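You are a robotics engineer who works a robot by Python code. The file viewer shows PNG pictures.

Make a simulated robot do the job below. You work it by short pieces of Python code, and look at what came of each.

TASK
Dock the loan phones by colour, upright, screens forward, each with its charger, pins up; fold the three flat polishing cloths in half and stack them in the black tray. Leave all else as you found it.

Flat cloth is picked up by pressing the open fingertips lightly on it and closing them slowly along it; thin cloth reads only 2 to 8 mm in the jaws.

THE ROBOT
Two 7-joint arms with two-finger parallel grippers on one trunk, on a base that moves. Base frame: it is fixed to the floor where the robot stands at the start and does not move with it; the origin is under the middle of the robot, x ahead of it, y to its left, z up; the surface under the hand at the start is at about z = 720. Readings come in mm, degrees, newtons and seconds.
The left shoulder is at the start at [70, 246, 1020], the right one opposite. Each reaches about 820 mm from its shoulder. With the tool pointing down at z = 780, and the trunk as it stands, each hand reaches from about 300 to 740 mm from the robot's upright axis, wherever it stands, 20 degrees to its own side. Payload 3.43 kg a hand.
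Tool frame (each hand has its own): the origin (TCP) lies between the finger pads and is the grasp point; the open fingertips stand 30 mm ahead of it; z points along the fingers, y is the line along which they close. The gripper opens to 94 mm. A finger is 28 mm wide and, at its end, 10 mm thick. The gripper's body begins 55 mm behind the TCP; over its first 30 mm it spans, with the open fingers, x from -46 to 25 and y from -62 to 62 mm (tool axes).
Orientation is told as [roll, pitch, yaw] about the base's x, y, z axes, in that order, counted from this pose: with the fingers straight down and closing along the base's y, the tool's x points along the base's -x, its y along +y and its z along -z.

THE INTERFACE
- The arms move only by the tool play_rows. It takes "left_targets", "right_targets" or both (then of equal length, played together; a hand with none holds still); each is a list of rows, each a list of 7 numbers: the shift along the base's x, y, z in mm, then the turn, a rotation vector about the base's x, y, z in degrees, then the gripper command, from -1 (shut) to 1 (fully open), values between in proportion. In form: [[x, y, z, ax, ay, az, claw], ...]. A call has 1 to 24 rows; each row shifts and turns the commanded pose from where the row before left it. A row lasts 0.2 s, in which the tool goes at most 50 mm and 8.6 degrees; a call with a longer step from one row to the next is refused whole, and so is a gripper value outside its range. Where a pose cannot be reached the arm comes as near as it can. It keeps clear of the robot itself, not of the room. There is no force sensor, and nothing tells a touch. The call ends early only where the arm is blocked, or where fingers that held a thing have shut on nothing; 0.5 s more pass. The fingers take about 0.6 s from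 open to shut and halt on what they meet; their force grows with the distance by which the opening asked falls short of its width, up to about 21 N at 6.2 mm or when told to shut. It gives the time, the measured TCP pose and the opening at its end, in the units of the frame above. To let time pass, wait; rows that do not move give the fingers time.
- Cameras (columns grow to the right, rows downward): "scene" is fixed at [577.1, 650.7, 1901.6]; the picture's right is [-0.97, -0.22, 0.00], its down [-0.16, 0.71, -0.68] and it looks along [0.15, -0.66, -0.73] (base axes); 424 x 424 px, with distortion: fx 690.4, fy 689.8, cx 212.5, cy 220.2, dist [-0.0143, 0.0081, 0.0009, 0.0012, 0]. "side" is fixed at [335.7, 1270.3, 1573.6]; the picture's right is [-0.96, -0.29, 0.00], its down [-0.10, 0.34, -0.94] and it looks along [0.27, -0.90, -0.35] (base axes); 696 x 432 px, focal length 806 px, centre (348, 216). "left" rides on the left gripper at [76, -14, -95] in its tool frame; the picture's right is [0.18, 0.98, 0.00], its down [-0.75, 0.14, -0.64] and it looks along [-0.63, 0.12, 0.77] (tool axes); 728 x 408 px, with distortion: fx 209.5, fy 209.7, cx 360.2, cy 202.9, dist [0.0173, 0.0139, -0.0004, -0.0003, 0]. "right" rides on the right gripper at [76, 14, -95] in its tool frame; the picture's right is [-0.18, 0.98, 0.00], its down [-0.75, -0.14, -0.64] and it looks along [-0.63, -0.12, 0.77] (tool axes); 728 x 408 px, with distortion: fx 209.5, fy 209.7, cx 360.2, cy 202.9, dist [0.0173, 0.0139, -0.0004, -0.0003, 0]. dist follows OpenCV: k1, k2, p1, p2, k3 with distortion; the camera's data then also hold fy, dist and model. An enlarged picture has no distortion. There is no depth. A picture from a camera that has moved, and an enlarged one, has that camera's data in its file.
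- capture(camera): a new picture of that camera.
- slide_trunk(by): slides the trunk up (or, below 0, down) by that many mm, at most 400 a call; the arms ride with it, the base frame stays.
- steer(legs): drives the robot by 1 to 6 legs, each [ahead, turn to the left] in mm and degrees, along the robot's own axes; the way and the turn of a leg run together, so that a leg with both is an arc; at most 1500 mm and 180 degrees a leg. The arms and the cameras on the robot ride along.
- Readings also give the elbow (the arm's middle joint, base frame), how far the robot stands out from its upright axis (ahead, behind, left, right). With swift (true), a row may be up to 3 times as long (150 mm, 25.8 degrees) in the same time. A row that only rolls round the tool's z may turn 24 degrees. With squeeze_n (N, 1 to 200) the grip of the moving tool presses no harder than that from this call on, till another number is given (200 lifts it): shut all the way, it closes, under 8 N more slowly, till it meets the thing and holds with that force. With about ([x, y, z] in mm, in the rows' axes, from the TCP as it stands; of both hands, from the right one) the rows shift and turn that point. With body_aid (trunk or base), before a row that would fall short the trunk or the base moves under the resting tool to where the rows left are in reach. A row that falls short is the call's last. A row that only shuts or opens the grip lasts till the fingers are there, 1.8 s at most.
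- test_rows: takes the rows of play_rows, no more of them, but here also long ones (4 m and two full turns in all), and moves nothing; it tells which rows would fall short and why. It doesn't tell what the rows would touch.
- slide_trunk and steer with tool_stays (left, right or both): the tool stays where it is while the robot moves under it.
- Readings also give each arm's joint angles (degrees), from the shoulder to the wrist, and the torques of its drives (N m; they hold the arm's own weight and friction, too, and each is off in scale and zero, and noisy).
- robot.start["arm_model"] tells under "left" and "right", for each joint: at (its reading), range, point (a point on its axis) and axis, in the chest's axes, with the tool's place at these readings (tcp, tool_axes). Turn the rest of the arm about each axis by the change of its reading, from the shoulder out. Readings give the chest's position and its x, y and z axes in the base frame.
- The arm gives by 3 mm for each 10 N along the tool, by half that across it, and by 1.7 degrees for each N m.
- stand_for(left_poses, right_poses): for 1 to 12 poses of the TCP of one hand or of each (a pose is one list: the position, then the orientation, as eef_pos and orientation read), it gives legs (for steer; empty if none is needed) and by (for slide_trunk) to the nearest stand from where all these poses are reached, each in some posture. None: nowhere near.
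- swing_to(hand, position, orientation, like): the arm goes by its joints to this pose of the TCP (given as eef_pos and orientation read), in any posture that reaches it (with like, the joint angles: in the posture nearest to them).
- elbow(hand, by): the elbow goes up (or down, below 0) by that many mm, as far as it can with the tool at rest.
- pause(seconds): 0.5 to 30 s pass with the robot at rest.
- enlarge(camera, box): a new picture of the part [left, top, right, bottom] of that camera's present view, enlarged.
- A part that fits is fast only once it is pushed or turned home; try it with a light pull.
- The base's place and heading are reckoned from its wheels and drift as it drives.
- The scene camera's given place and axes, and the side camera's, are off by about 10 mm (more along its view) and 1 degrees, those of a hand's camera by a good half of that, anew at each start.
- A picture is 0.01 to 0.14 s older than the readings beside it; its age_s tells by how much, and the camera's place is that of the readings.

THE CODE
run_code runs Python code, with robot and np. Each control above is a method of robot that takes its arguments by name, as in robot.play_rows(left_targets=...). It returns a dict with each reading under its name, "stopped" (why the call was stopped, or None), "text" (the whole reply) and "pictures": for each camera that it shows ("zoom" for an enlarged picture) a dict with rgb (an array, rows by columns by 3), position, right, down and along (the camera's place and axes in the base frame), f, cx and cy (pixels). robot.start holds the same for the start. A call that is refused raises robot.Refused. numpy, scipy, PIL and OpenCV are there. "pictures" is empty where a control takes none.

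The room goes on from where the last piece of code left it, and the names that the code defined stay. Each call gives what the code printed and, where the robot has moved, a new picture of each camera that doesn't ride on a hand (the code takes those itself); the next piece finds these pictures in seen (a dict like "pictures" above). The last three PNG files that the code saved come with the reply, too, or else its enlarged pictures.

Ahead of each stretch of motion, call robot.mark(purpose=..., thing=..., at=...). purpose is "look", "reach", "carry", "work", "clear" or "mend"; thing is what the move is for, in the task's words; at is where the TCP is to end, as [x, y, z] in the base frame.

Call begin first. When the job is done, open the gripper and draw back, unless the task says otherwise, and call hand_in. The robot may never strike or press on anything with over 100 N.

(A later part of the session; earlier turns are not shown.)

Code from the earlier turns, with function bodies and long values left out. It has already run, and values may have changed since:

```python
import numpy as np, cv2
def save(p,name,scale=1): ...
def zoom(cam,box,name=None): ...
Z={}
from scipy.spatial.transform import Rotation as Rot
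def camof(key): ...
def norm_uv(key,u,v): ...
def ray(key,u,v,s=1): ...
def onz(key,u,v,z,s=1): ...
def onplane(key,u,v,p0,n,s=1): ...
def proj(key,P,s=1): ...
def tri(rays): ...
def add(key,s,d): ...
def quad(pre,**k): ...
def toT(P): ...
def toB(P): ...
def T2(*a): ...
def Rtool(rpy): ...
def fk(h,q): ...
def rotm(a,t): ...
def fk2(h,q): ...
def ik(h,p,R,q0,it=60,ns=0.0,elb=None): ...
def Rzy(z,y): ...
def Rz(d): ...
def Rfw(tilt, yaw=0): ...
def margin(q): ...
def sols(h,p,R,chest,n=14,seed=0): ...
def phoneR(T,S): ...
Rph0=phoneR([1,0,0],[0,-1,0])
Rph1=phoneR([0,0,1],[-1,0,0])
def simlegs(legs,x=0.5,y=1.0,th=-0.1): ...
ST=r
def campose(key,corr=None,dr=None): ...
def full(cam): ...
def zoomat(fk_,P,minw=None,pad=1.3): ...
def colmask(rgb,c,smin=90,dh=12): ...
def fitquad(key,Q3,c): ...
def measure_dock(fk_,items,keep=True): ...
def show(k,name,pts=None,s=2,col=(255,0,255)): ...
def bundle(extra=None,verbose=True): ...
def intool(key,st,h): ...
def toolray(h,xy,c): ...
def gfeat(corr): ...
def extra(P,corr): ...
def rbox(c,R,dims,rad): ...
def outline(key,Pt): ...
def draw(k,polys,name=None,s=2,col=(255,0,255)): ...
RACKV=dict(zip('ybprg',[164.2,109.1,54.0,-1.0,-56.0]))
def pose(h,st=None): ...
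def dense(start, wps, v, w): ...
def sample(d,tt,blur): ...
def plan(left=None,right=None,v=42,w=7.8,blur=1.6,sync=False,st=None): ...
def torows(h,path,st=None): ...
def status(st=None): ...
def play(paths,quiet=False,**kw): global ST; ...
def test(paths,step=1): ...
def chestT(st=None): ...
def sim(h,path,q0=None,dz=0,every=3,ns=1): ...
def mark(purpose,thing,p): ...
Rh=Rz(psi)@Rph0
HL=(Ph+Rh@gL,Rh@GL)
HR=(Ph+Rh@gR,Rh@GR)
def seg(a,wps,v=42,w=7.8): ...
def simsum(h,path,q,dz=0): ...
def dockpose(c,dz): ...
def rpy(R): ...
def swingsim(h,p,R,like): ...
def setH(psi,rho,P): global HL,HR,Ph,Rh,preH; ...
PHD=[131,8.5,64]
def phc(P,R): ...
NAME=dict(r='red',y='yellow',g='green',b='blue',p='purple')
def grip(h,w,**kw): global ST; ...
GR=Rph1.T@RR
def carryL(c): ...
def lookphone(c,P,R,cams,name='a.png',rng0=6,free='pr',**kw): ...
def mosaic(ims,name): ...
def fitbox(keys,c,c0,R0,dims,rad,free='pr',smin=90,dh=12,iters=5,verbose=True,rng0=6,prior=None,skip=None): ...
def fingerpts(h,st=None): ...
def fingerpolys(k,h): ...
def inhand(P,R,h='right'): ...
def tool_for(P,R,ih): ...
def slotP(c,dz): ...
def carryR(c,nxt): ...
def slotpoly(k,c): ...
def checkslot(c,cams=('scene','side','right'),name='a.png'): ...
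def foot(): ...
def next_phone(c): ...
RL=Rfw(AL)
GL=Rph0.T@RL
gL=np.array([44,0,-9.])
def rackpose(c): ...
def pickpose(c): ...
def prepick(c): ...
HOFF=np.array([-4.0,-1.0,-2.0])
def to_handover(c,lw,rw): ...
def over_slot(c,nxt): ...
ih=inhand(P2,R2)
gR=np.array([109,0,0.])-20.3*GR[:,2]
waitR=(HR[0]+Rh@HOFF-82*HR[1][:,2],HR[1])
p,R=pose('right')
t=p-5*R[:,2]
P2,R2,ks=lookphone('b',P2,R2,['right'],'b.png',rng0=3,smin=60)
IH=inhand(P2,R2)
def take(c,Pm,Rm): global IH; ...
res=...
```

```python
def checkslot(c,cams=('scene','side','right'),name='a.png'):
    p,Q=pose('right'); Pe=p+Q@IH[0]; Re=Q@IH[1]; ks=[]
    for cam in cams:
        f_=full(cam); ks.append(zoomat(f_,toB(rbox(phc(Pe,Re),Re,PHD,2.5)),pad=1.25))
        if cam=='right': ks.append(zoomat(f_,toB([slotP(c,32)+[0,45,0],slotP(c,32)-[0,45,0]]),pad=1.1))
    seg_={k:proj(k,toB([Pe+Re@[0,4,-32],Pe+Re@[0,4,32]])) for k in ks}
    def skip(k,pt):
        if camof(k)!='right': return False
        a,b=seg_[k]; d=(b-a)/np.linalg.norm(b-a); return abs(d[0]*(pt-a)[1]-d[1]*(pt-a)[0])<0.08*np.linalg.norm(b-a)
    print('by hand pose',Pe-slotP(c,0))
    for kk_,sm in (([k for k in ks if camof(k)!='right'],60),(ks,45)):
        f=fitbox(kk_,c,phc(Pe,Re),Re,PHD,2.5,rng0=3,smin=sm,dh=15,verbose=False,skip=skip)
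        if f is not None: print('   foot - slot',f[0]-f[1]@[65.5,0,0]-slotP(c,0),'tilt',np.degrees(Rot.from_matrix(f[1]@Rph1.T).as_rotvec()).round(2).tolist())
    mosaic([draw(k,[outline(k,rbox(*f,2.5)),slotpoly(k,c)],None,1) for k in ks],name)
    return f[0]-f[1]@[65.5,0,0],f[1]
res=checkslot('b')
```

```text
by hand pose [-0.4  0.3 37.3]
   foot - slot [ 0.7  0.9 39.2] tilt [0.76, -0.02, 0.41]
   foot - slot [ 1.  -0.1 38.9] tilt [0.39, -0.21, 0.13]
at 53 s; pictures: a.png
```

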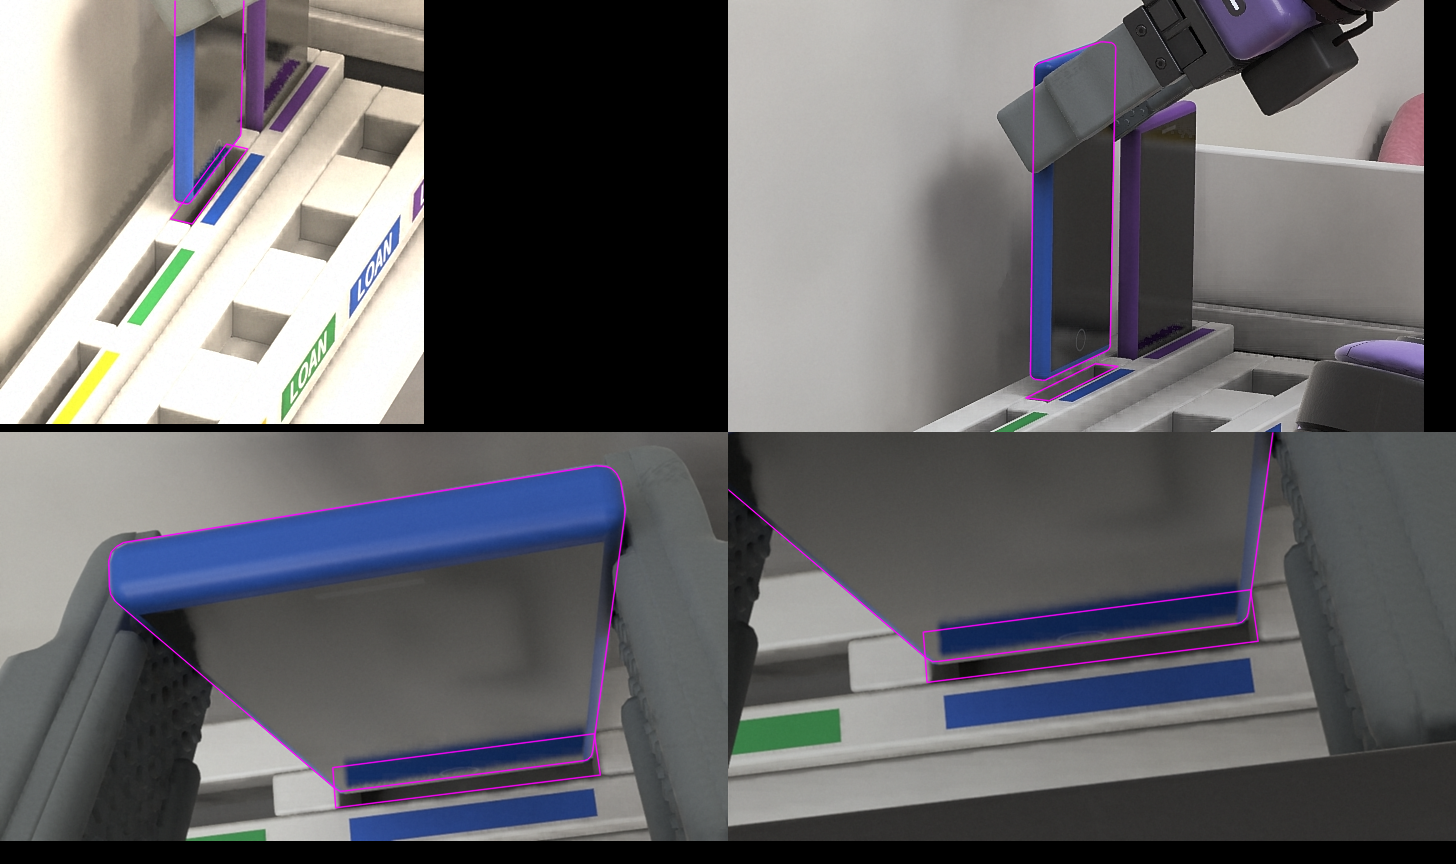

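```python
def seat(c,d):
    # d: measured foot - slot
    global IH
    p,Q=pose('right'); d=np.array(d,float); IH=((slotP(c,0)+d-p)@Q,IH[1])
    t=p-d+[0,0,0.4]; mark('carry',NAME[c]+' loan phone',t)
    if not play(plan(right=[(p+[-d[0],-d[1],-max(1,d[2]-36)],Q,0,3),(t+[0,0,27],Q,0,5),(t,Q,0,10)]),quiet=True): return False
    P,R=checkslot(c); e=P-slotP(c,0)
    if abs(e[2])>2: print('not seated'); return False
    p,Q=pose('right'); mark('clear',NAME[c]+' loan phone',p-50*Q[:,2]); grip('right',71); return True
ok=seat('b',[0.85,0.2,39.0]); status()
```

```text
by hand pose [-0.2  0.8  0.3]
   foot - slot [-0.3  0.9  0.7] tilt [0.47, -0.22, 0.58]
   foot - slot [-0.1  0.3  0.7] tilt [0.36, -0.4, 0.12]
grip [('right', 70.6)] None
left [ 784.8  -55.7 1113.8] z [0.984, -0.005, -0.177] y [0.004, 1.0, -0.003] w 32.2 q [120, 43, 60, 129, -136, -88, 134] elb [ 499.  248. 1253.]
right [ 920.5 -448.7 1177.2] z [0.815, 0.006, -0.579] y [0.004, -1.0, -0.005] w 70.6 q [139, 44, 45, 91, 70, 49, 40] elb [ 471. -609. 1306.]
t 55.3 chest z 1151.5 stopped None
at 55 s; pictures: scene, side, a.png
```

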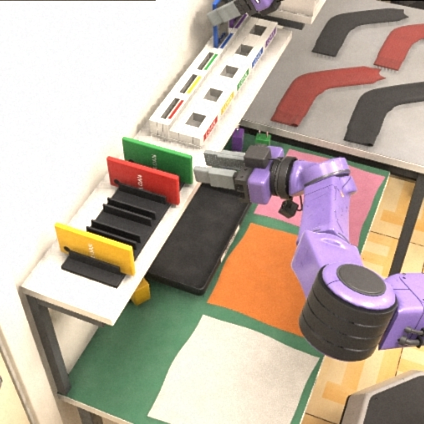

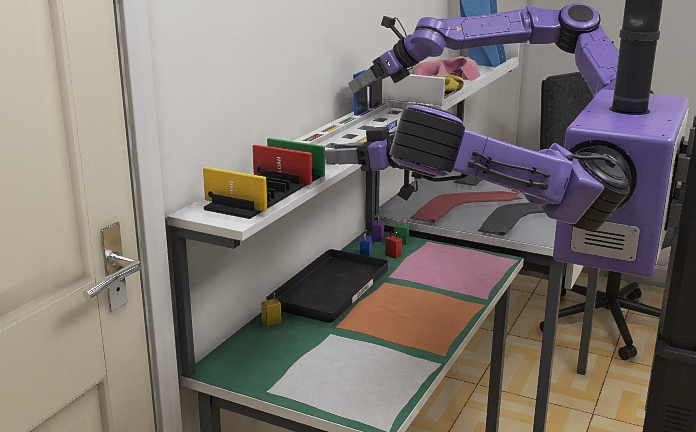

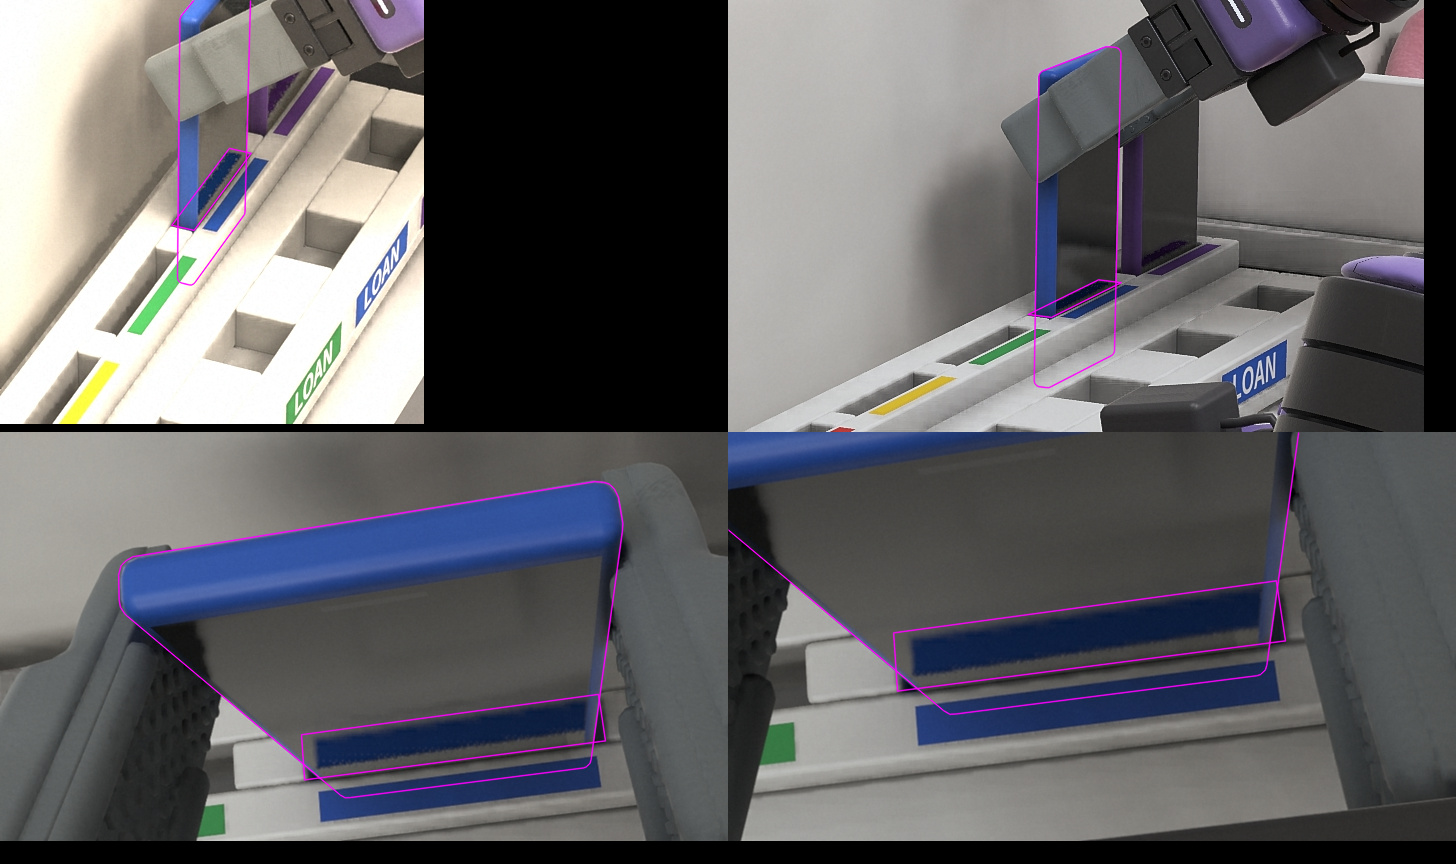

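```python
def pick_phone(c):
    kl=full('left'); k=zoomat(kl,toB(rbox(phc(rackpose(c),Rph0),Rph0,PHD,2.5)))
    f=fitbox([k,'sc_rack3','sd_rack3'],c,phc(rackpose(c),Rph0),Rph0,PHD,2.5,rng0=3,prior=[1,2,1,.3,.3,.3,.001,.001,.001])
    if abs(f[0][1]-RACKV[c])<2: RACKV[c]=f[0][1]
    p,R=pose('right'); pk=pickpose(c)
    mark('reach',NAME[c]+' loan phone',pk)
    if not play(plan(left=[(pk,RL,26,25)],right=[(p-50*R[:,2]+[0,0,8],R,None,20)],sync=True),quiet=True): return
    print('at pick',pose('left')[0]-pk)
    grip('left',0)
    if not 11<ST['left_gripper_width']<15: print('odd width'); return
    mark('carry',NAME[c]+' loan phone',HL[0])
    p,R=pose('left'); q,Q=pose('right')
    if not play(plan(left=[(p+[0,0,26],R,0,8)],right=[(q+[-45,0.2*(waitR[0][1]-q[1]),10],Q,84)],sync=True),quiet=True): return
    p,R=pose('left'); Rp=R@GL.T; Pp=p-Rp@(gL+[0,0,-.8])
    Pm,Rm,ks=lookphone(c,Pp,Rp,['scene','side'],'c.png',rng0=5)
    if np.degrees(Rot.from_matrix(Rm@Rp.T).magnitude())>2 or np.linalg.norm(Pm-Pp)>4: print('turned in the fingers'); return
    return to_handover(c,[(p+[-40,0,55],RL,0,28)],[])
res=pick_phone('g')
```

```text
g centre [ 897.2  -55.8 1087.5] shift [-0.3 -0.  -0.2] turn [0.01, 0.01, -0.03] dims [131.    8.5  64. ] n {'l_z151': 34, 'sc_rack3': 45, 'sd_rack3': 42} med res 0.07
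at pick [-0.1 -0.2 -0.3]
grip [('left', 13.1)] None
g centre [ 898.3  -55.5 1113.4] shift [ 0.6  0.2 -0.1] turn [0.06, -0.06, -0.27] dims [131.    8.5  64. ] n {'sc_z153': 78, 'sd_z155': 51} med res 0.09
left 14 rows; error [-0.5  0.5 -0.3] [0.01, -0.07, 0.11]
right 14 rows; error [0.7 0.1 0.7] [-0.15, 0.15, 0.13]
left [ 742.2 -203.8 1193.2] z [0.518, -0.84, -0.163] y [0.769, 0.54, -0.341] w 13.1 q [119, 45, 72, 119, -141, -12, 98] elb [ 493.  254. 1253.]
right [ 746.4 -348.2 1215.9] z [0.299, 0.911, -0.283] y [-0.282, -0.199, -0.938] w 83.7 q [128, 72, 67, 109, 146, 50, 32] elb [ 407. -694. 1212.]
t 62.7 chest z 1151.4 stopped None
g centre [ 750.1 -217.2 1186.4] shift [-1.   1.7  0.1] turn [0.02, -0.07, 0.18] dims [131.    8.5  64. ] n {'r_z157': 90} med res 0.05
vs expected [-2.   0.  -0.1]
at 63 s; pictures: scene, side, c.png, a.png
```

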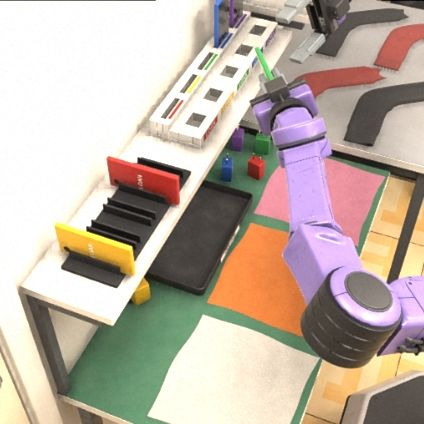

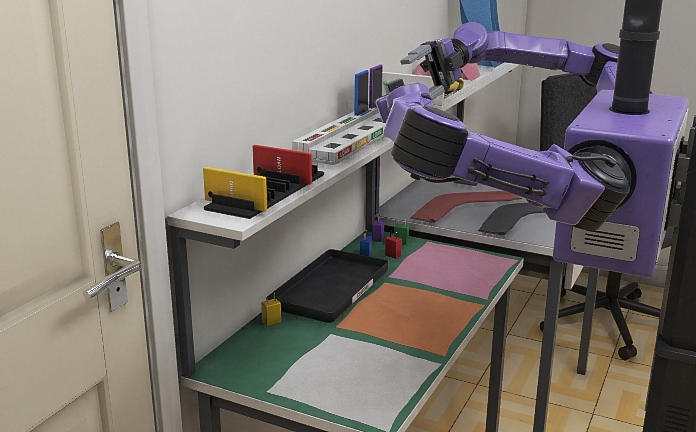

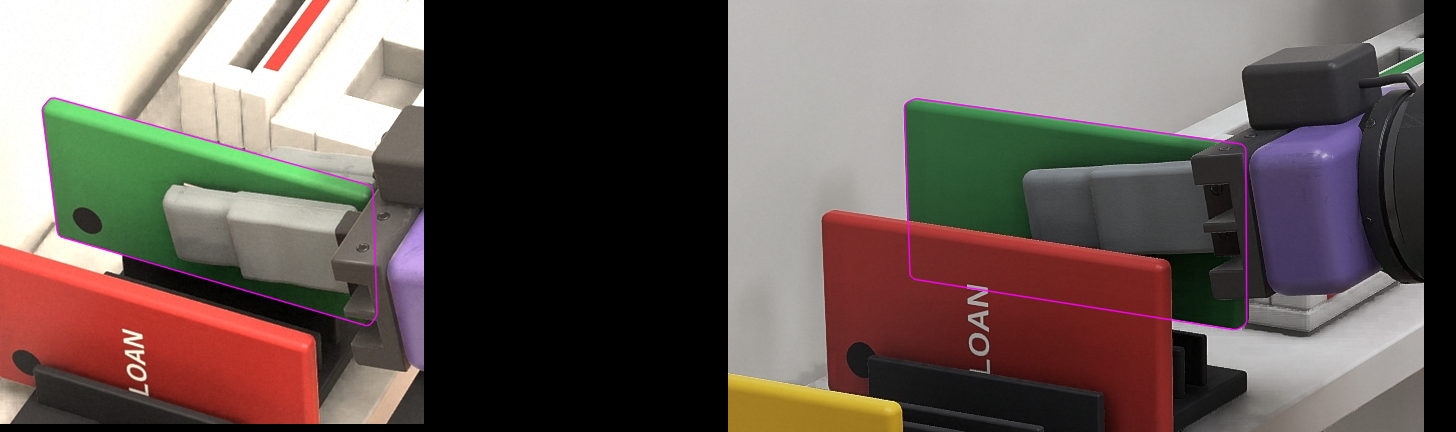

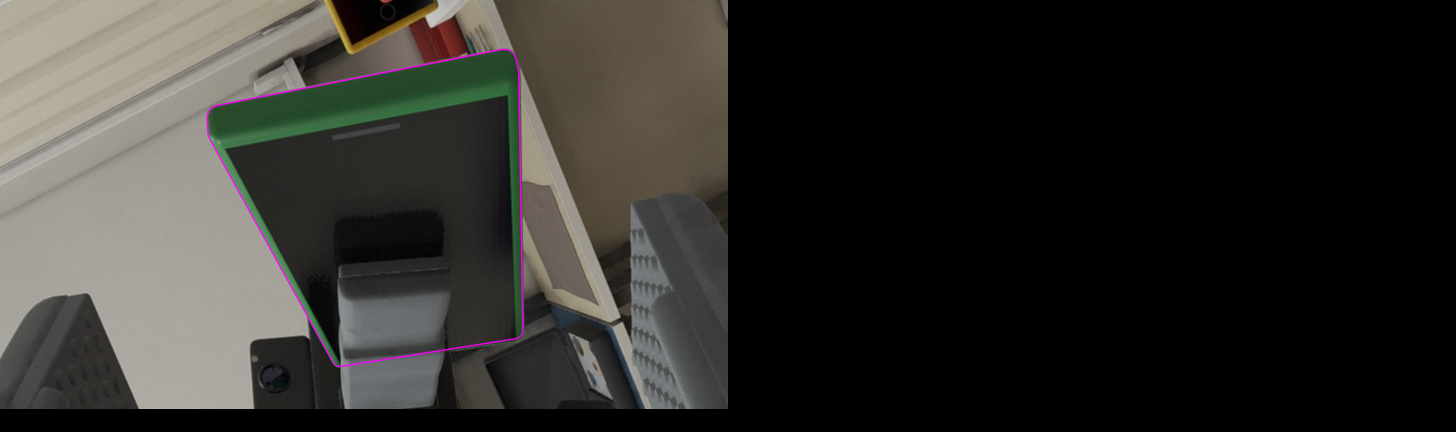

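```python
HOFF=HOFF+[-1.6,0.4,-0.3]; waitR=(HR[0]+Rh@HOFF-82*HR[1][:,2],HR[1])
if take('g',*res): res=over_slot('g',[(prepick('y'),RL,30)])
```

```text
grip [('right', 63.7)] None
g centre [ 750.  -217.8 1186.8] shift [-0.2 -0.6  0.4] turn [0.02, 0.04, 0.5] dims [131.    8.5  64. ] n {'r_z159': 84} med res 0.06
in hand [-89.5  -0.5  81.8] grip point [ 0.4 -0.6 20.1] [-0.22, -0.54, 0.09]
grip [('left', 32.2)] None
left 20 rows; error [ 0.   0.1 -0.1] [-0.05, 0.2, -0.36]
right 20 rows; error [-0.1 -0.1 -0.7] [0.51, 0.14, -0.07]
left [ 785.4  164.5 1113.4] z [0.984, -0.006, -0.177] y [0.006, 1.0, -0.001] w 32.2 q [147, 90, 33, 130, -153, -46, 90] elb [ 321.  355. 1149.]
right [ 921.7 -365.2 1214.6] z [0.823, 0.008, -0.568] y [0.003, -1.0, -0.01] w 63.7 q [144, 28, 41, 87, 79, 48, 48] elb [ 481. -543. 1352.]
t 70.4 chest z 1150.8 stopped None
by hand pose [-0.3  1.  36.2]
   foot - slot [ 0.6  0.8 38.7] tilt [0.9, -0.35, 0.14]
   foot - slot [ 1.   0.2 38.4] tilt [0.65, -0.47, 0.2]
at 70 s; pictures: scene, side, b.png, a.png
```

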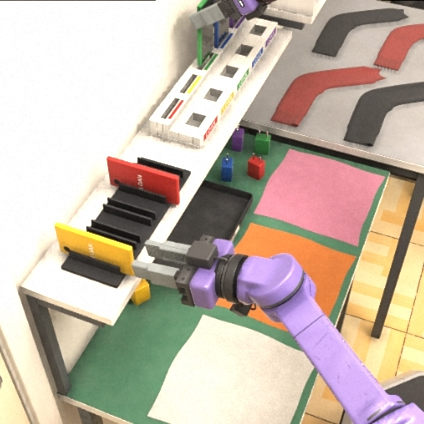

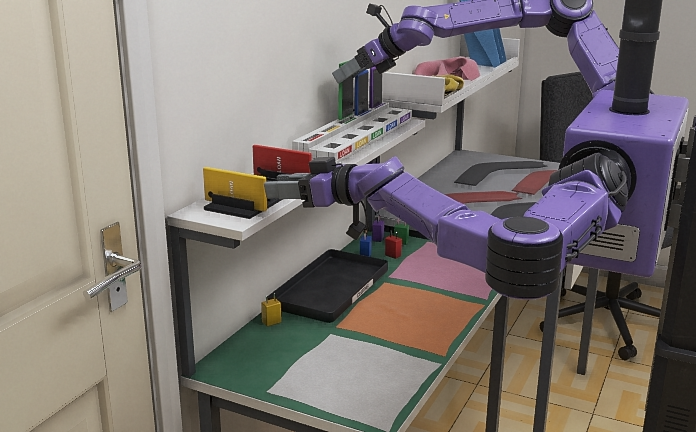

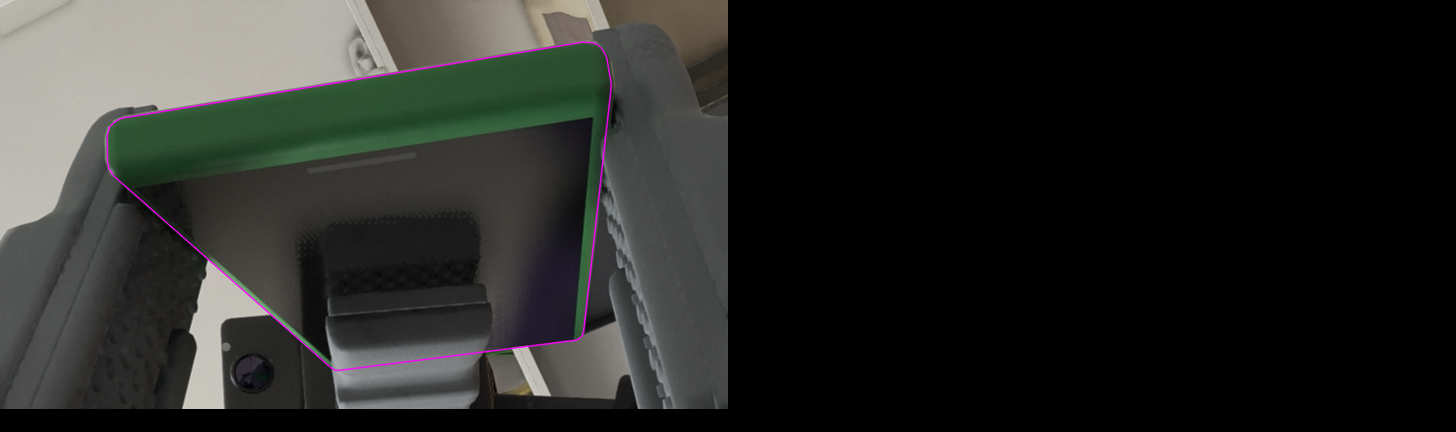

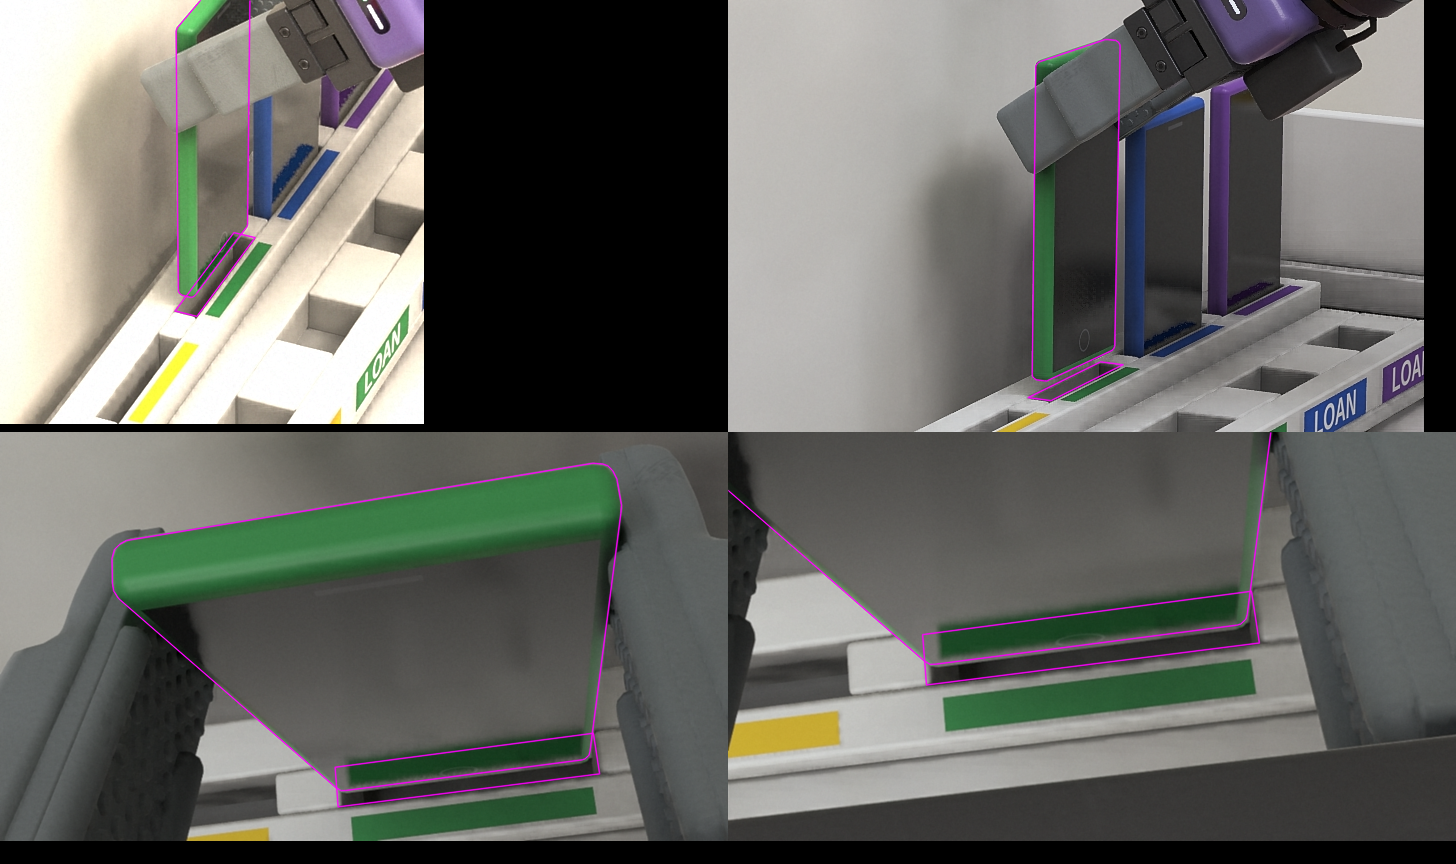

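```python
ok=seat('g',[0.75,0.4,38.5]); status()
pk=pickpose('y'); pa=plan(left=[(pk,RL,26,25),(pk+[0,0,26],RL,0,25),(pk+[-40,0,81],RL,0,28),(*HL,0)])
sim('left',pa['left']); test(pa)
```

```text
by hand pose [-0.1  0.2  1.1]
   foot - slot [-0.4  0.3  1.6] tilt [0.56, -0.38, -0.21]
   foot - slot [0.  0.  1.5] tilt [0.56, -0.54, -0.11]
grip [('right', 70.6)] None
left [ 785.1  164.8 1113.5] z [0.984, -0.008, -0.175] y [0.008, 1.0, -0.001] w 32.2 q [147, 90, 33, 130, -153, -46, 90] elb [ 321.  355. 1149.]
right [ 920.6 -365.3 1177.7] z [0.826, 0.004, -0.564] y [0.004, -1.0, -0.002] w 70.6 q [142, 28, 39, 91, 72, 45, 56] elb [ 486. -545. 1346.]
t 73.0 chest z 1150.8 stopped None
   0 [ 793.  165. 1112.] [ 142.   88.   37.  129. -155.  -46.   93.] elb [ 328.  354. 1158.] m 9 dq 5 
   3 [ 862.  164. 1101.] [ 123.   73.   50.  114. -161.  -42.  105.] elb [ 393.  337. 1194.] m 3 dq 6 
   6 [ 853.  164. 1155.] [ 124.   76.   60.  116. -146.  -44.   90.] elb [ 380.  341. 1191.] m 18 dq 7 
   9 [ 816.   85. 1182.] [ 123.   76.   67.  124. -132.  -42.   82.] elb [ 378.  341. 1194.] m 20 dq 3 
  12 [ 785.  -35. 1187.] [ 118.   67.   73.  126. -126.  -32.   81.] elb [ 417.  324. 1209.] m 18 dq 4 
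  15 [ 755. -156. 1192.] [ 111.   54.   81.  122. -124.  -22.   79.] elb [ 477.  284. 1217.] m 22 dq 5 
  17 [ 743. -204. 1193.] [ 107.   47.   84.  118. -120.  -18.   74.] elb [ 504.  260. 1214.] m 26 dq 2 
every row is in reach
at 73 s; pictures: scene, side, a.png
```

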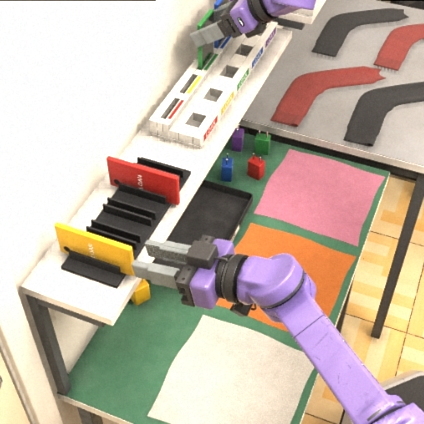

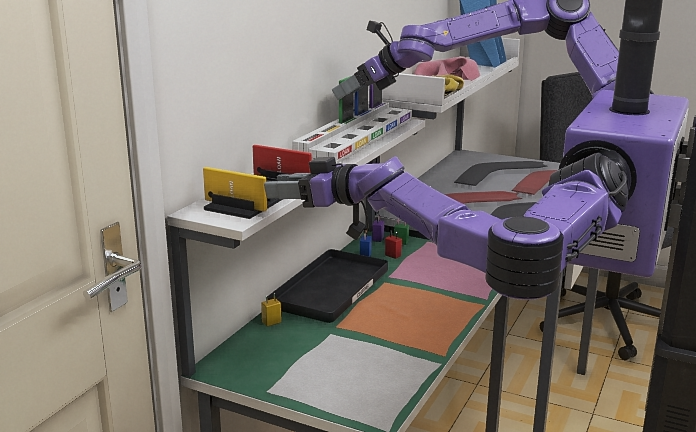

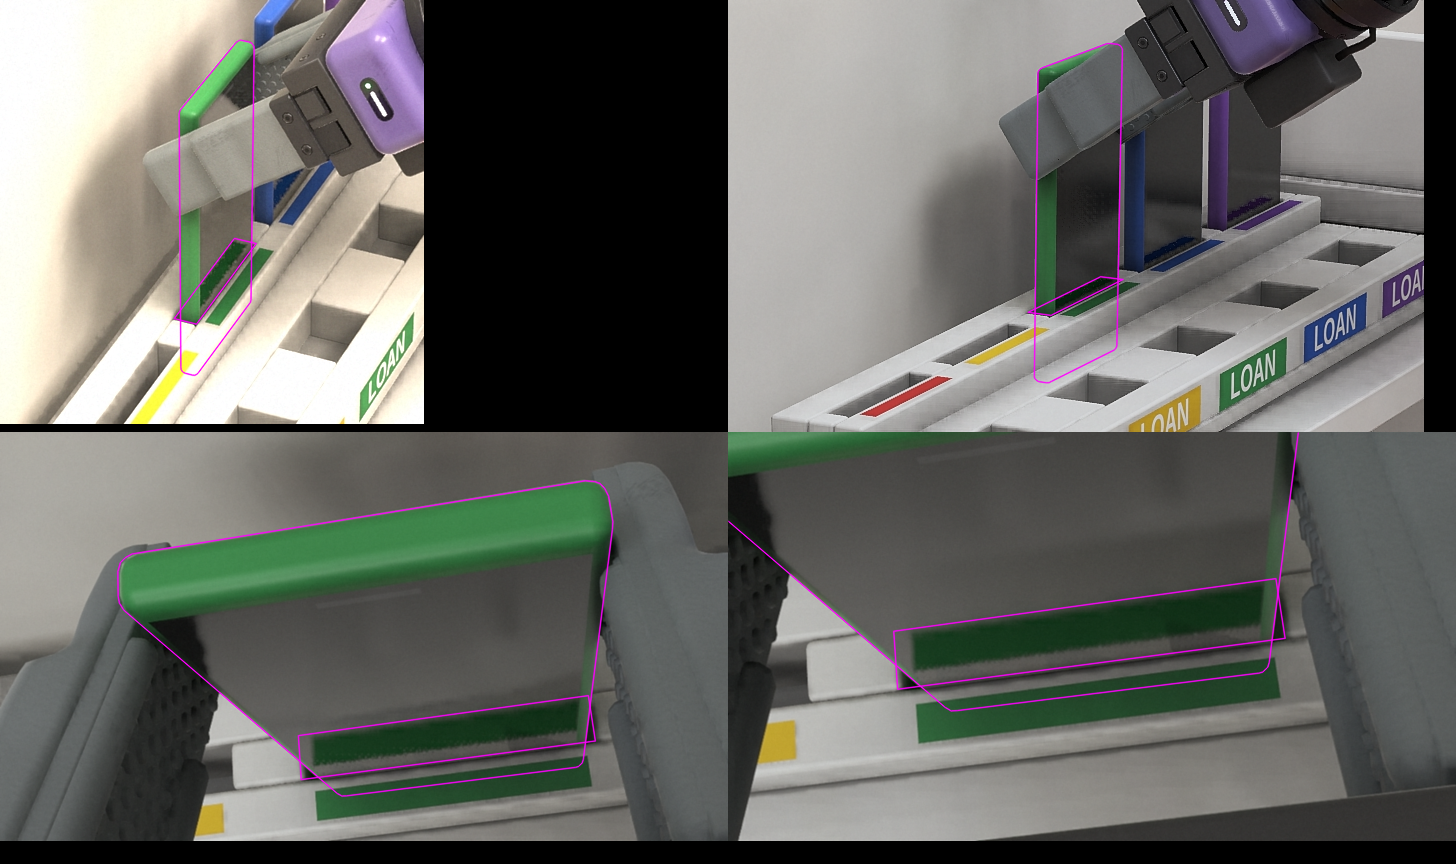

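```python
res=pick_phone('y')
```

```text
y centre [ 897.3  164.5 1088.1] shift [-0.2  0.1  0.4] turn [0.08, 0.07, 0.21] dims [131.    8.5  64. ] n {'l_z175': 39, 'sc_rack3': 54, 'sd_rack3': 80} med res 0.3
at pick [ 0.4 -0.1 -0.5]
grip [('left', 13.1)] None
y centre [ 898.3  165.5 1113.4] shift [0.2 1.  0.2] turn [0.33, 0.21, -0.06] dims [131.    8.5  64. ] n {'sc_z177': 72, 'sd_z179': 91} med res 0.09
left 15 rows; error [-0.1 -0.7  1. ] [0.38, -0.02, 0.13]
right 15 rows; error [ 0.7  0.  -0.5] [0.18, -0.08, 0.26]
left [ 742.7 -205.  1194.5] z [0.518, -0.838, -0.169] y [0.769, 0.543, -0.338] w 13.1 q [121, 45, 71, 118, -141, -11, 98] elb [ 492.  253. 1258.]
right [ 745.3 -347.1 1215.1] z [0.298, 0.914, -0.277] y [-0.278, -0.194, -0.941] w 83.0 q [130, 72, 64, 109, 148, 50, 30] elb [ 405. -693. 1214.]
t 80.5 chest z 1150.6 stopped None
y centre [ 748.9 -219.4 1184.7] shift [-1.5 -0.5 -3.2] turn [2.4, 1.77, -0.28] dims [131.    8.5  64. ] n {'r_z181': 97} med res 0.09
vs expected [-0.4  1.2  0.2]
at 81 s; pictures: scene, side, c.png, a.png
```

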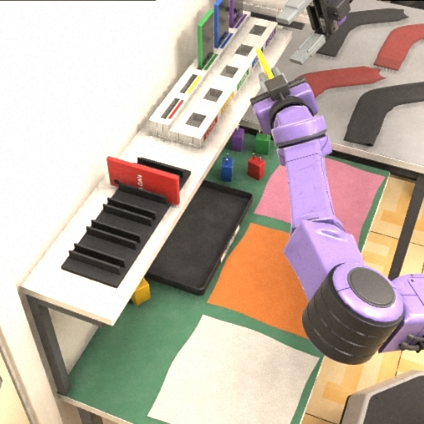

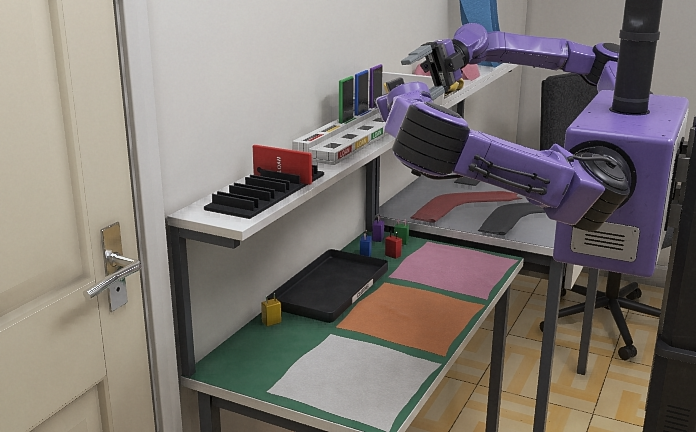

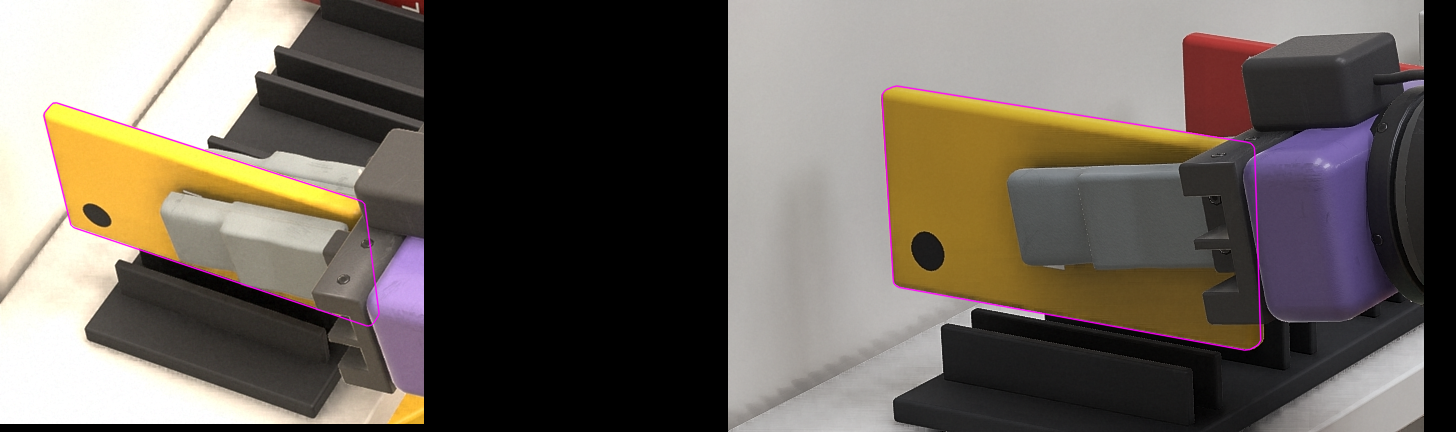

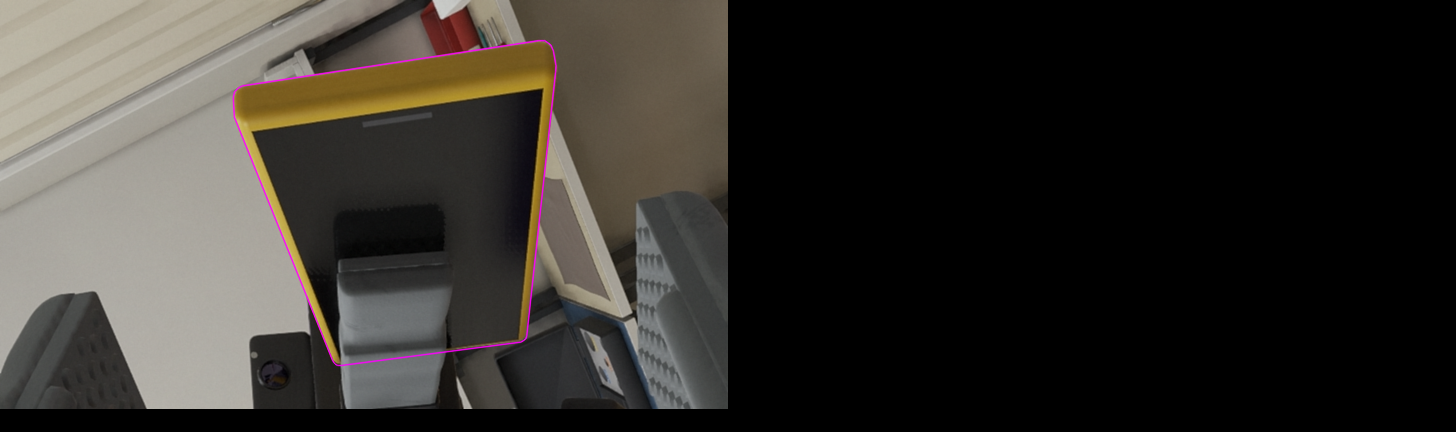

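```python
if take('y',*res): res=over_slot('y',[(prepick('r'),RL,30)])
```

```text
grip [('right', 63.7)] None
y centre [ 749.6 -219.3 1185. ] shift [0.7 0.2 0.3] turn [0.1, -0.03, -0.3] dims [131.    8.5  64. ] n {'r_z183': 87} med res 0.08
in hand [-88.4  -0.6  82.8] grip point [ 0.5 -0.4 19.8] [0.37, 0.33, -0.15]
grip [('left', 32.2)] None
left 21 rows; error [-0.   0.7 -0.2] [-0.36, 0.29, -0.03]
right 21 rows; error [-0.5 -0.5  0.8] [0.43, -0.13, 0.22]
left [ 785.4   -0.1 1113.3] z [0.984, -0.002, -0.179] y [0.0, 1.0, -0.006] w 29.2 q [126, 54, 53, 133, -143, -79, 128] elb [ 457.  288. 1246.]
right [ 921.6 -281.1 1216.1] z [0.817, 0.001, -0.576] y [-0.003, -1.0, -0.006] w 63.7 q [144, 13, 40, 81, 87, 48, 52] elb [ 492. -470. 1370.]
t 88.7 chest z 1150.9 stopped None
by hand pose [-0.2  0.4 37.8]
   foot - slot [ 0.4  2.5 39.1] tilt [1.06, -0.05, 0.18]
   foot - slot [ 0.5 -0.6 38.9] tilt [0.34, -0.09, 0.31]
at 89 s; pictures: scene, side, b.png, a.png
```

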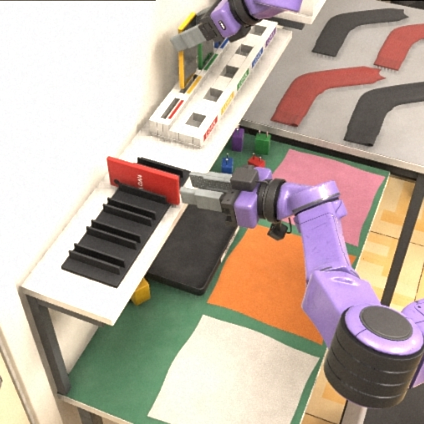

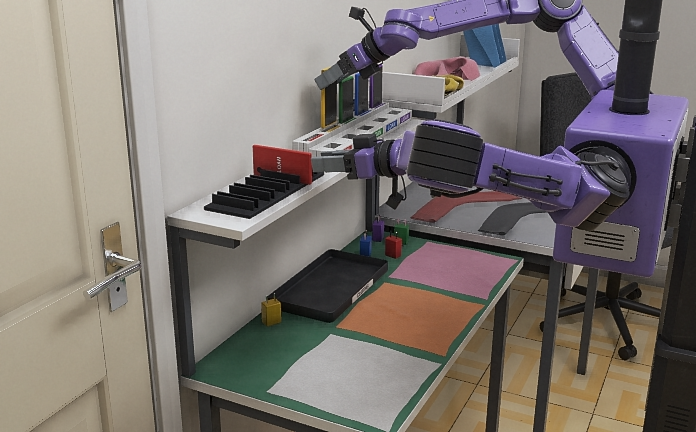

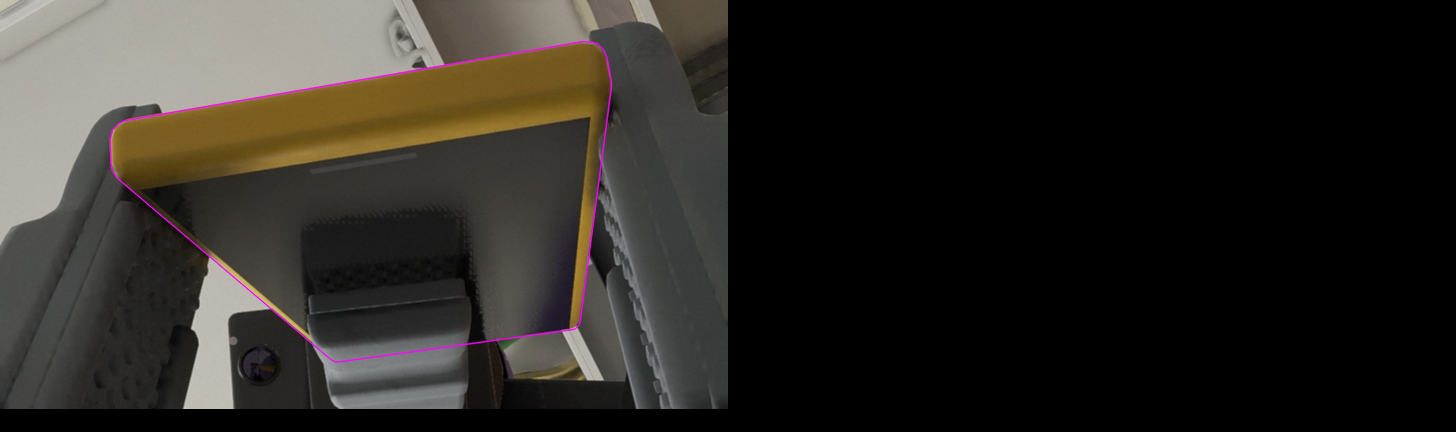

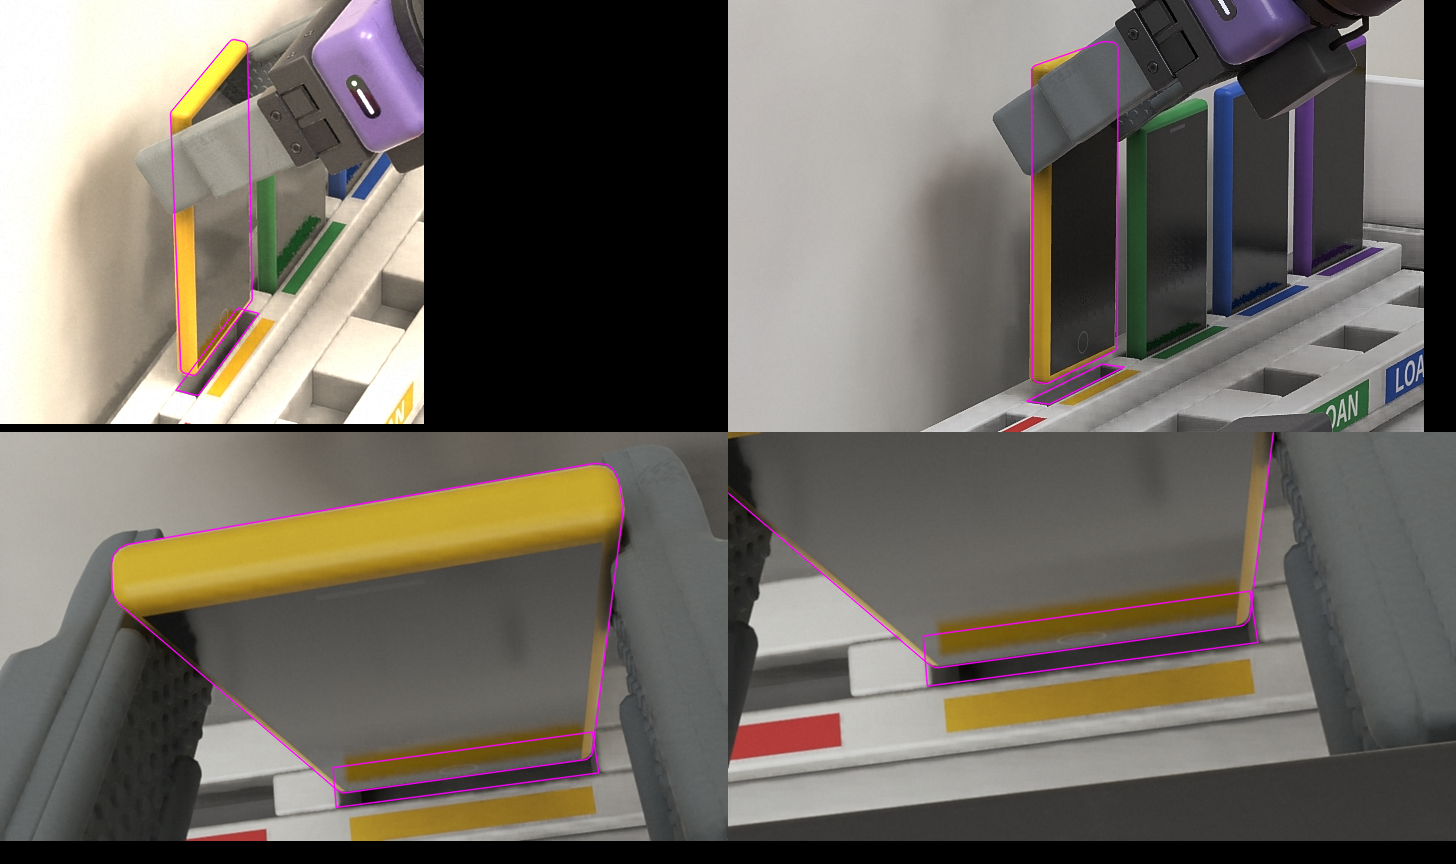

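```python
ok=seat('y',[0.45,-0.4,39.0])
def to_handover(c,lw,rw):
    pa=plan(left=lw+[(*HL,0)],right=rw+[(*waitR,84)],sync=True,v=32,w=7,blur=2.4)
    if not play(pa): return None
    p,R=pose('left'); Rp=R@GL.T; Pp=p-Rp@gL+Rp@HOFF
    Pm,Rm,ks=lookphone(c,Pp,Rp,['right'],'b.png',rng0=5,smin=60); print('vs expected',(Pm-Pp)@Rp)
    return Pm,Rm
if ok: res=pick_phone('r')
```

```text
by hand pose [-0.1 -0.4  0.6]
   foot - slot [ 0.9 -0.   0.9] tilt [0.51, -0.4, 0.01]
   foot - slot [ 1.  -0.4  1.1] tilt [0.51, -0.71, 0.54]
grip [('right', 70.6)] None
r centre [ 897.2   -0.7 1088.2] shift [-0.3  0.1  0.5] turn [0.03, 0.08, 0.14] dims [131.    8.5  64. ] n {'l_z199': 37, 'sc_rack3': 46, 'sd_rack3': 66} med res 0.25
at pick [-0.1 -0.1 -0.1]
grip [('left', 13.1)] None
r centre [ 898.1   -0.1 1113.6] shift [-0.1  0.9  0.2] turn [-0.08, -0.21, 0.27] dims [131.    8.5  64. ] n {'sc_z201': 77, 'sd_z203': 90} med res 0.09
left 16 rows; error [-0.6 -0.  -0.1] [-0.06, 0.12, 0.32]
right 16 rows; error [-0.4  0.2 -0.4] [-0.28, 0.1, -0.05]
left [ 742.1 -204.3 1193.4] z [0.52, -0.838, -0.163] y [0.766, 0.543, -0.344] w 13.1 q [120, 45, 71, 119, -142, -12, 100] elb [ 492.  254. 1254.]
right [ 744.1 -346.9 1215.2] z [0.302, 0.91, -0.285] y [-0.282, -0.2, -0.938] w 83.7 q [131, 72, 63, 110, 147, 50, 31] elb [ 404. -693. 1216.]
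t 99.1 chest z 1150.5 stopped None
r centre [ 749.4 -218.3 1186.5] shift [-0.5 -0.1 -0.4] turn [0.11, 0.21, 0.77] dims [131.    8.5  64. ] n {'r_z205': 97} med res 0.09
vs expected [-0.2  1.2  0.6]
at 99 s; pictures: scene, side, a.png, c.png, b.png
```

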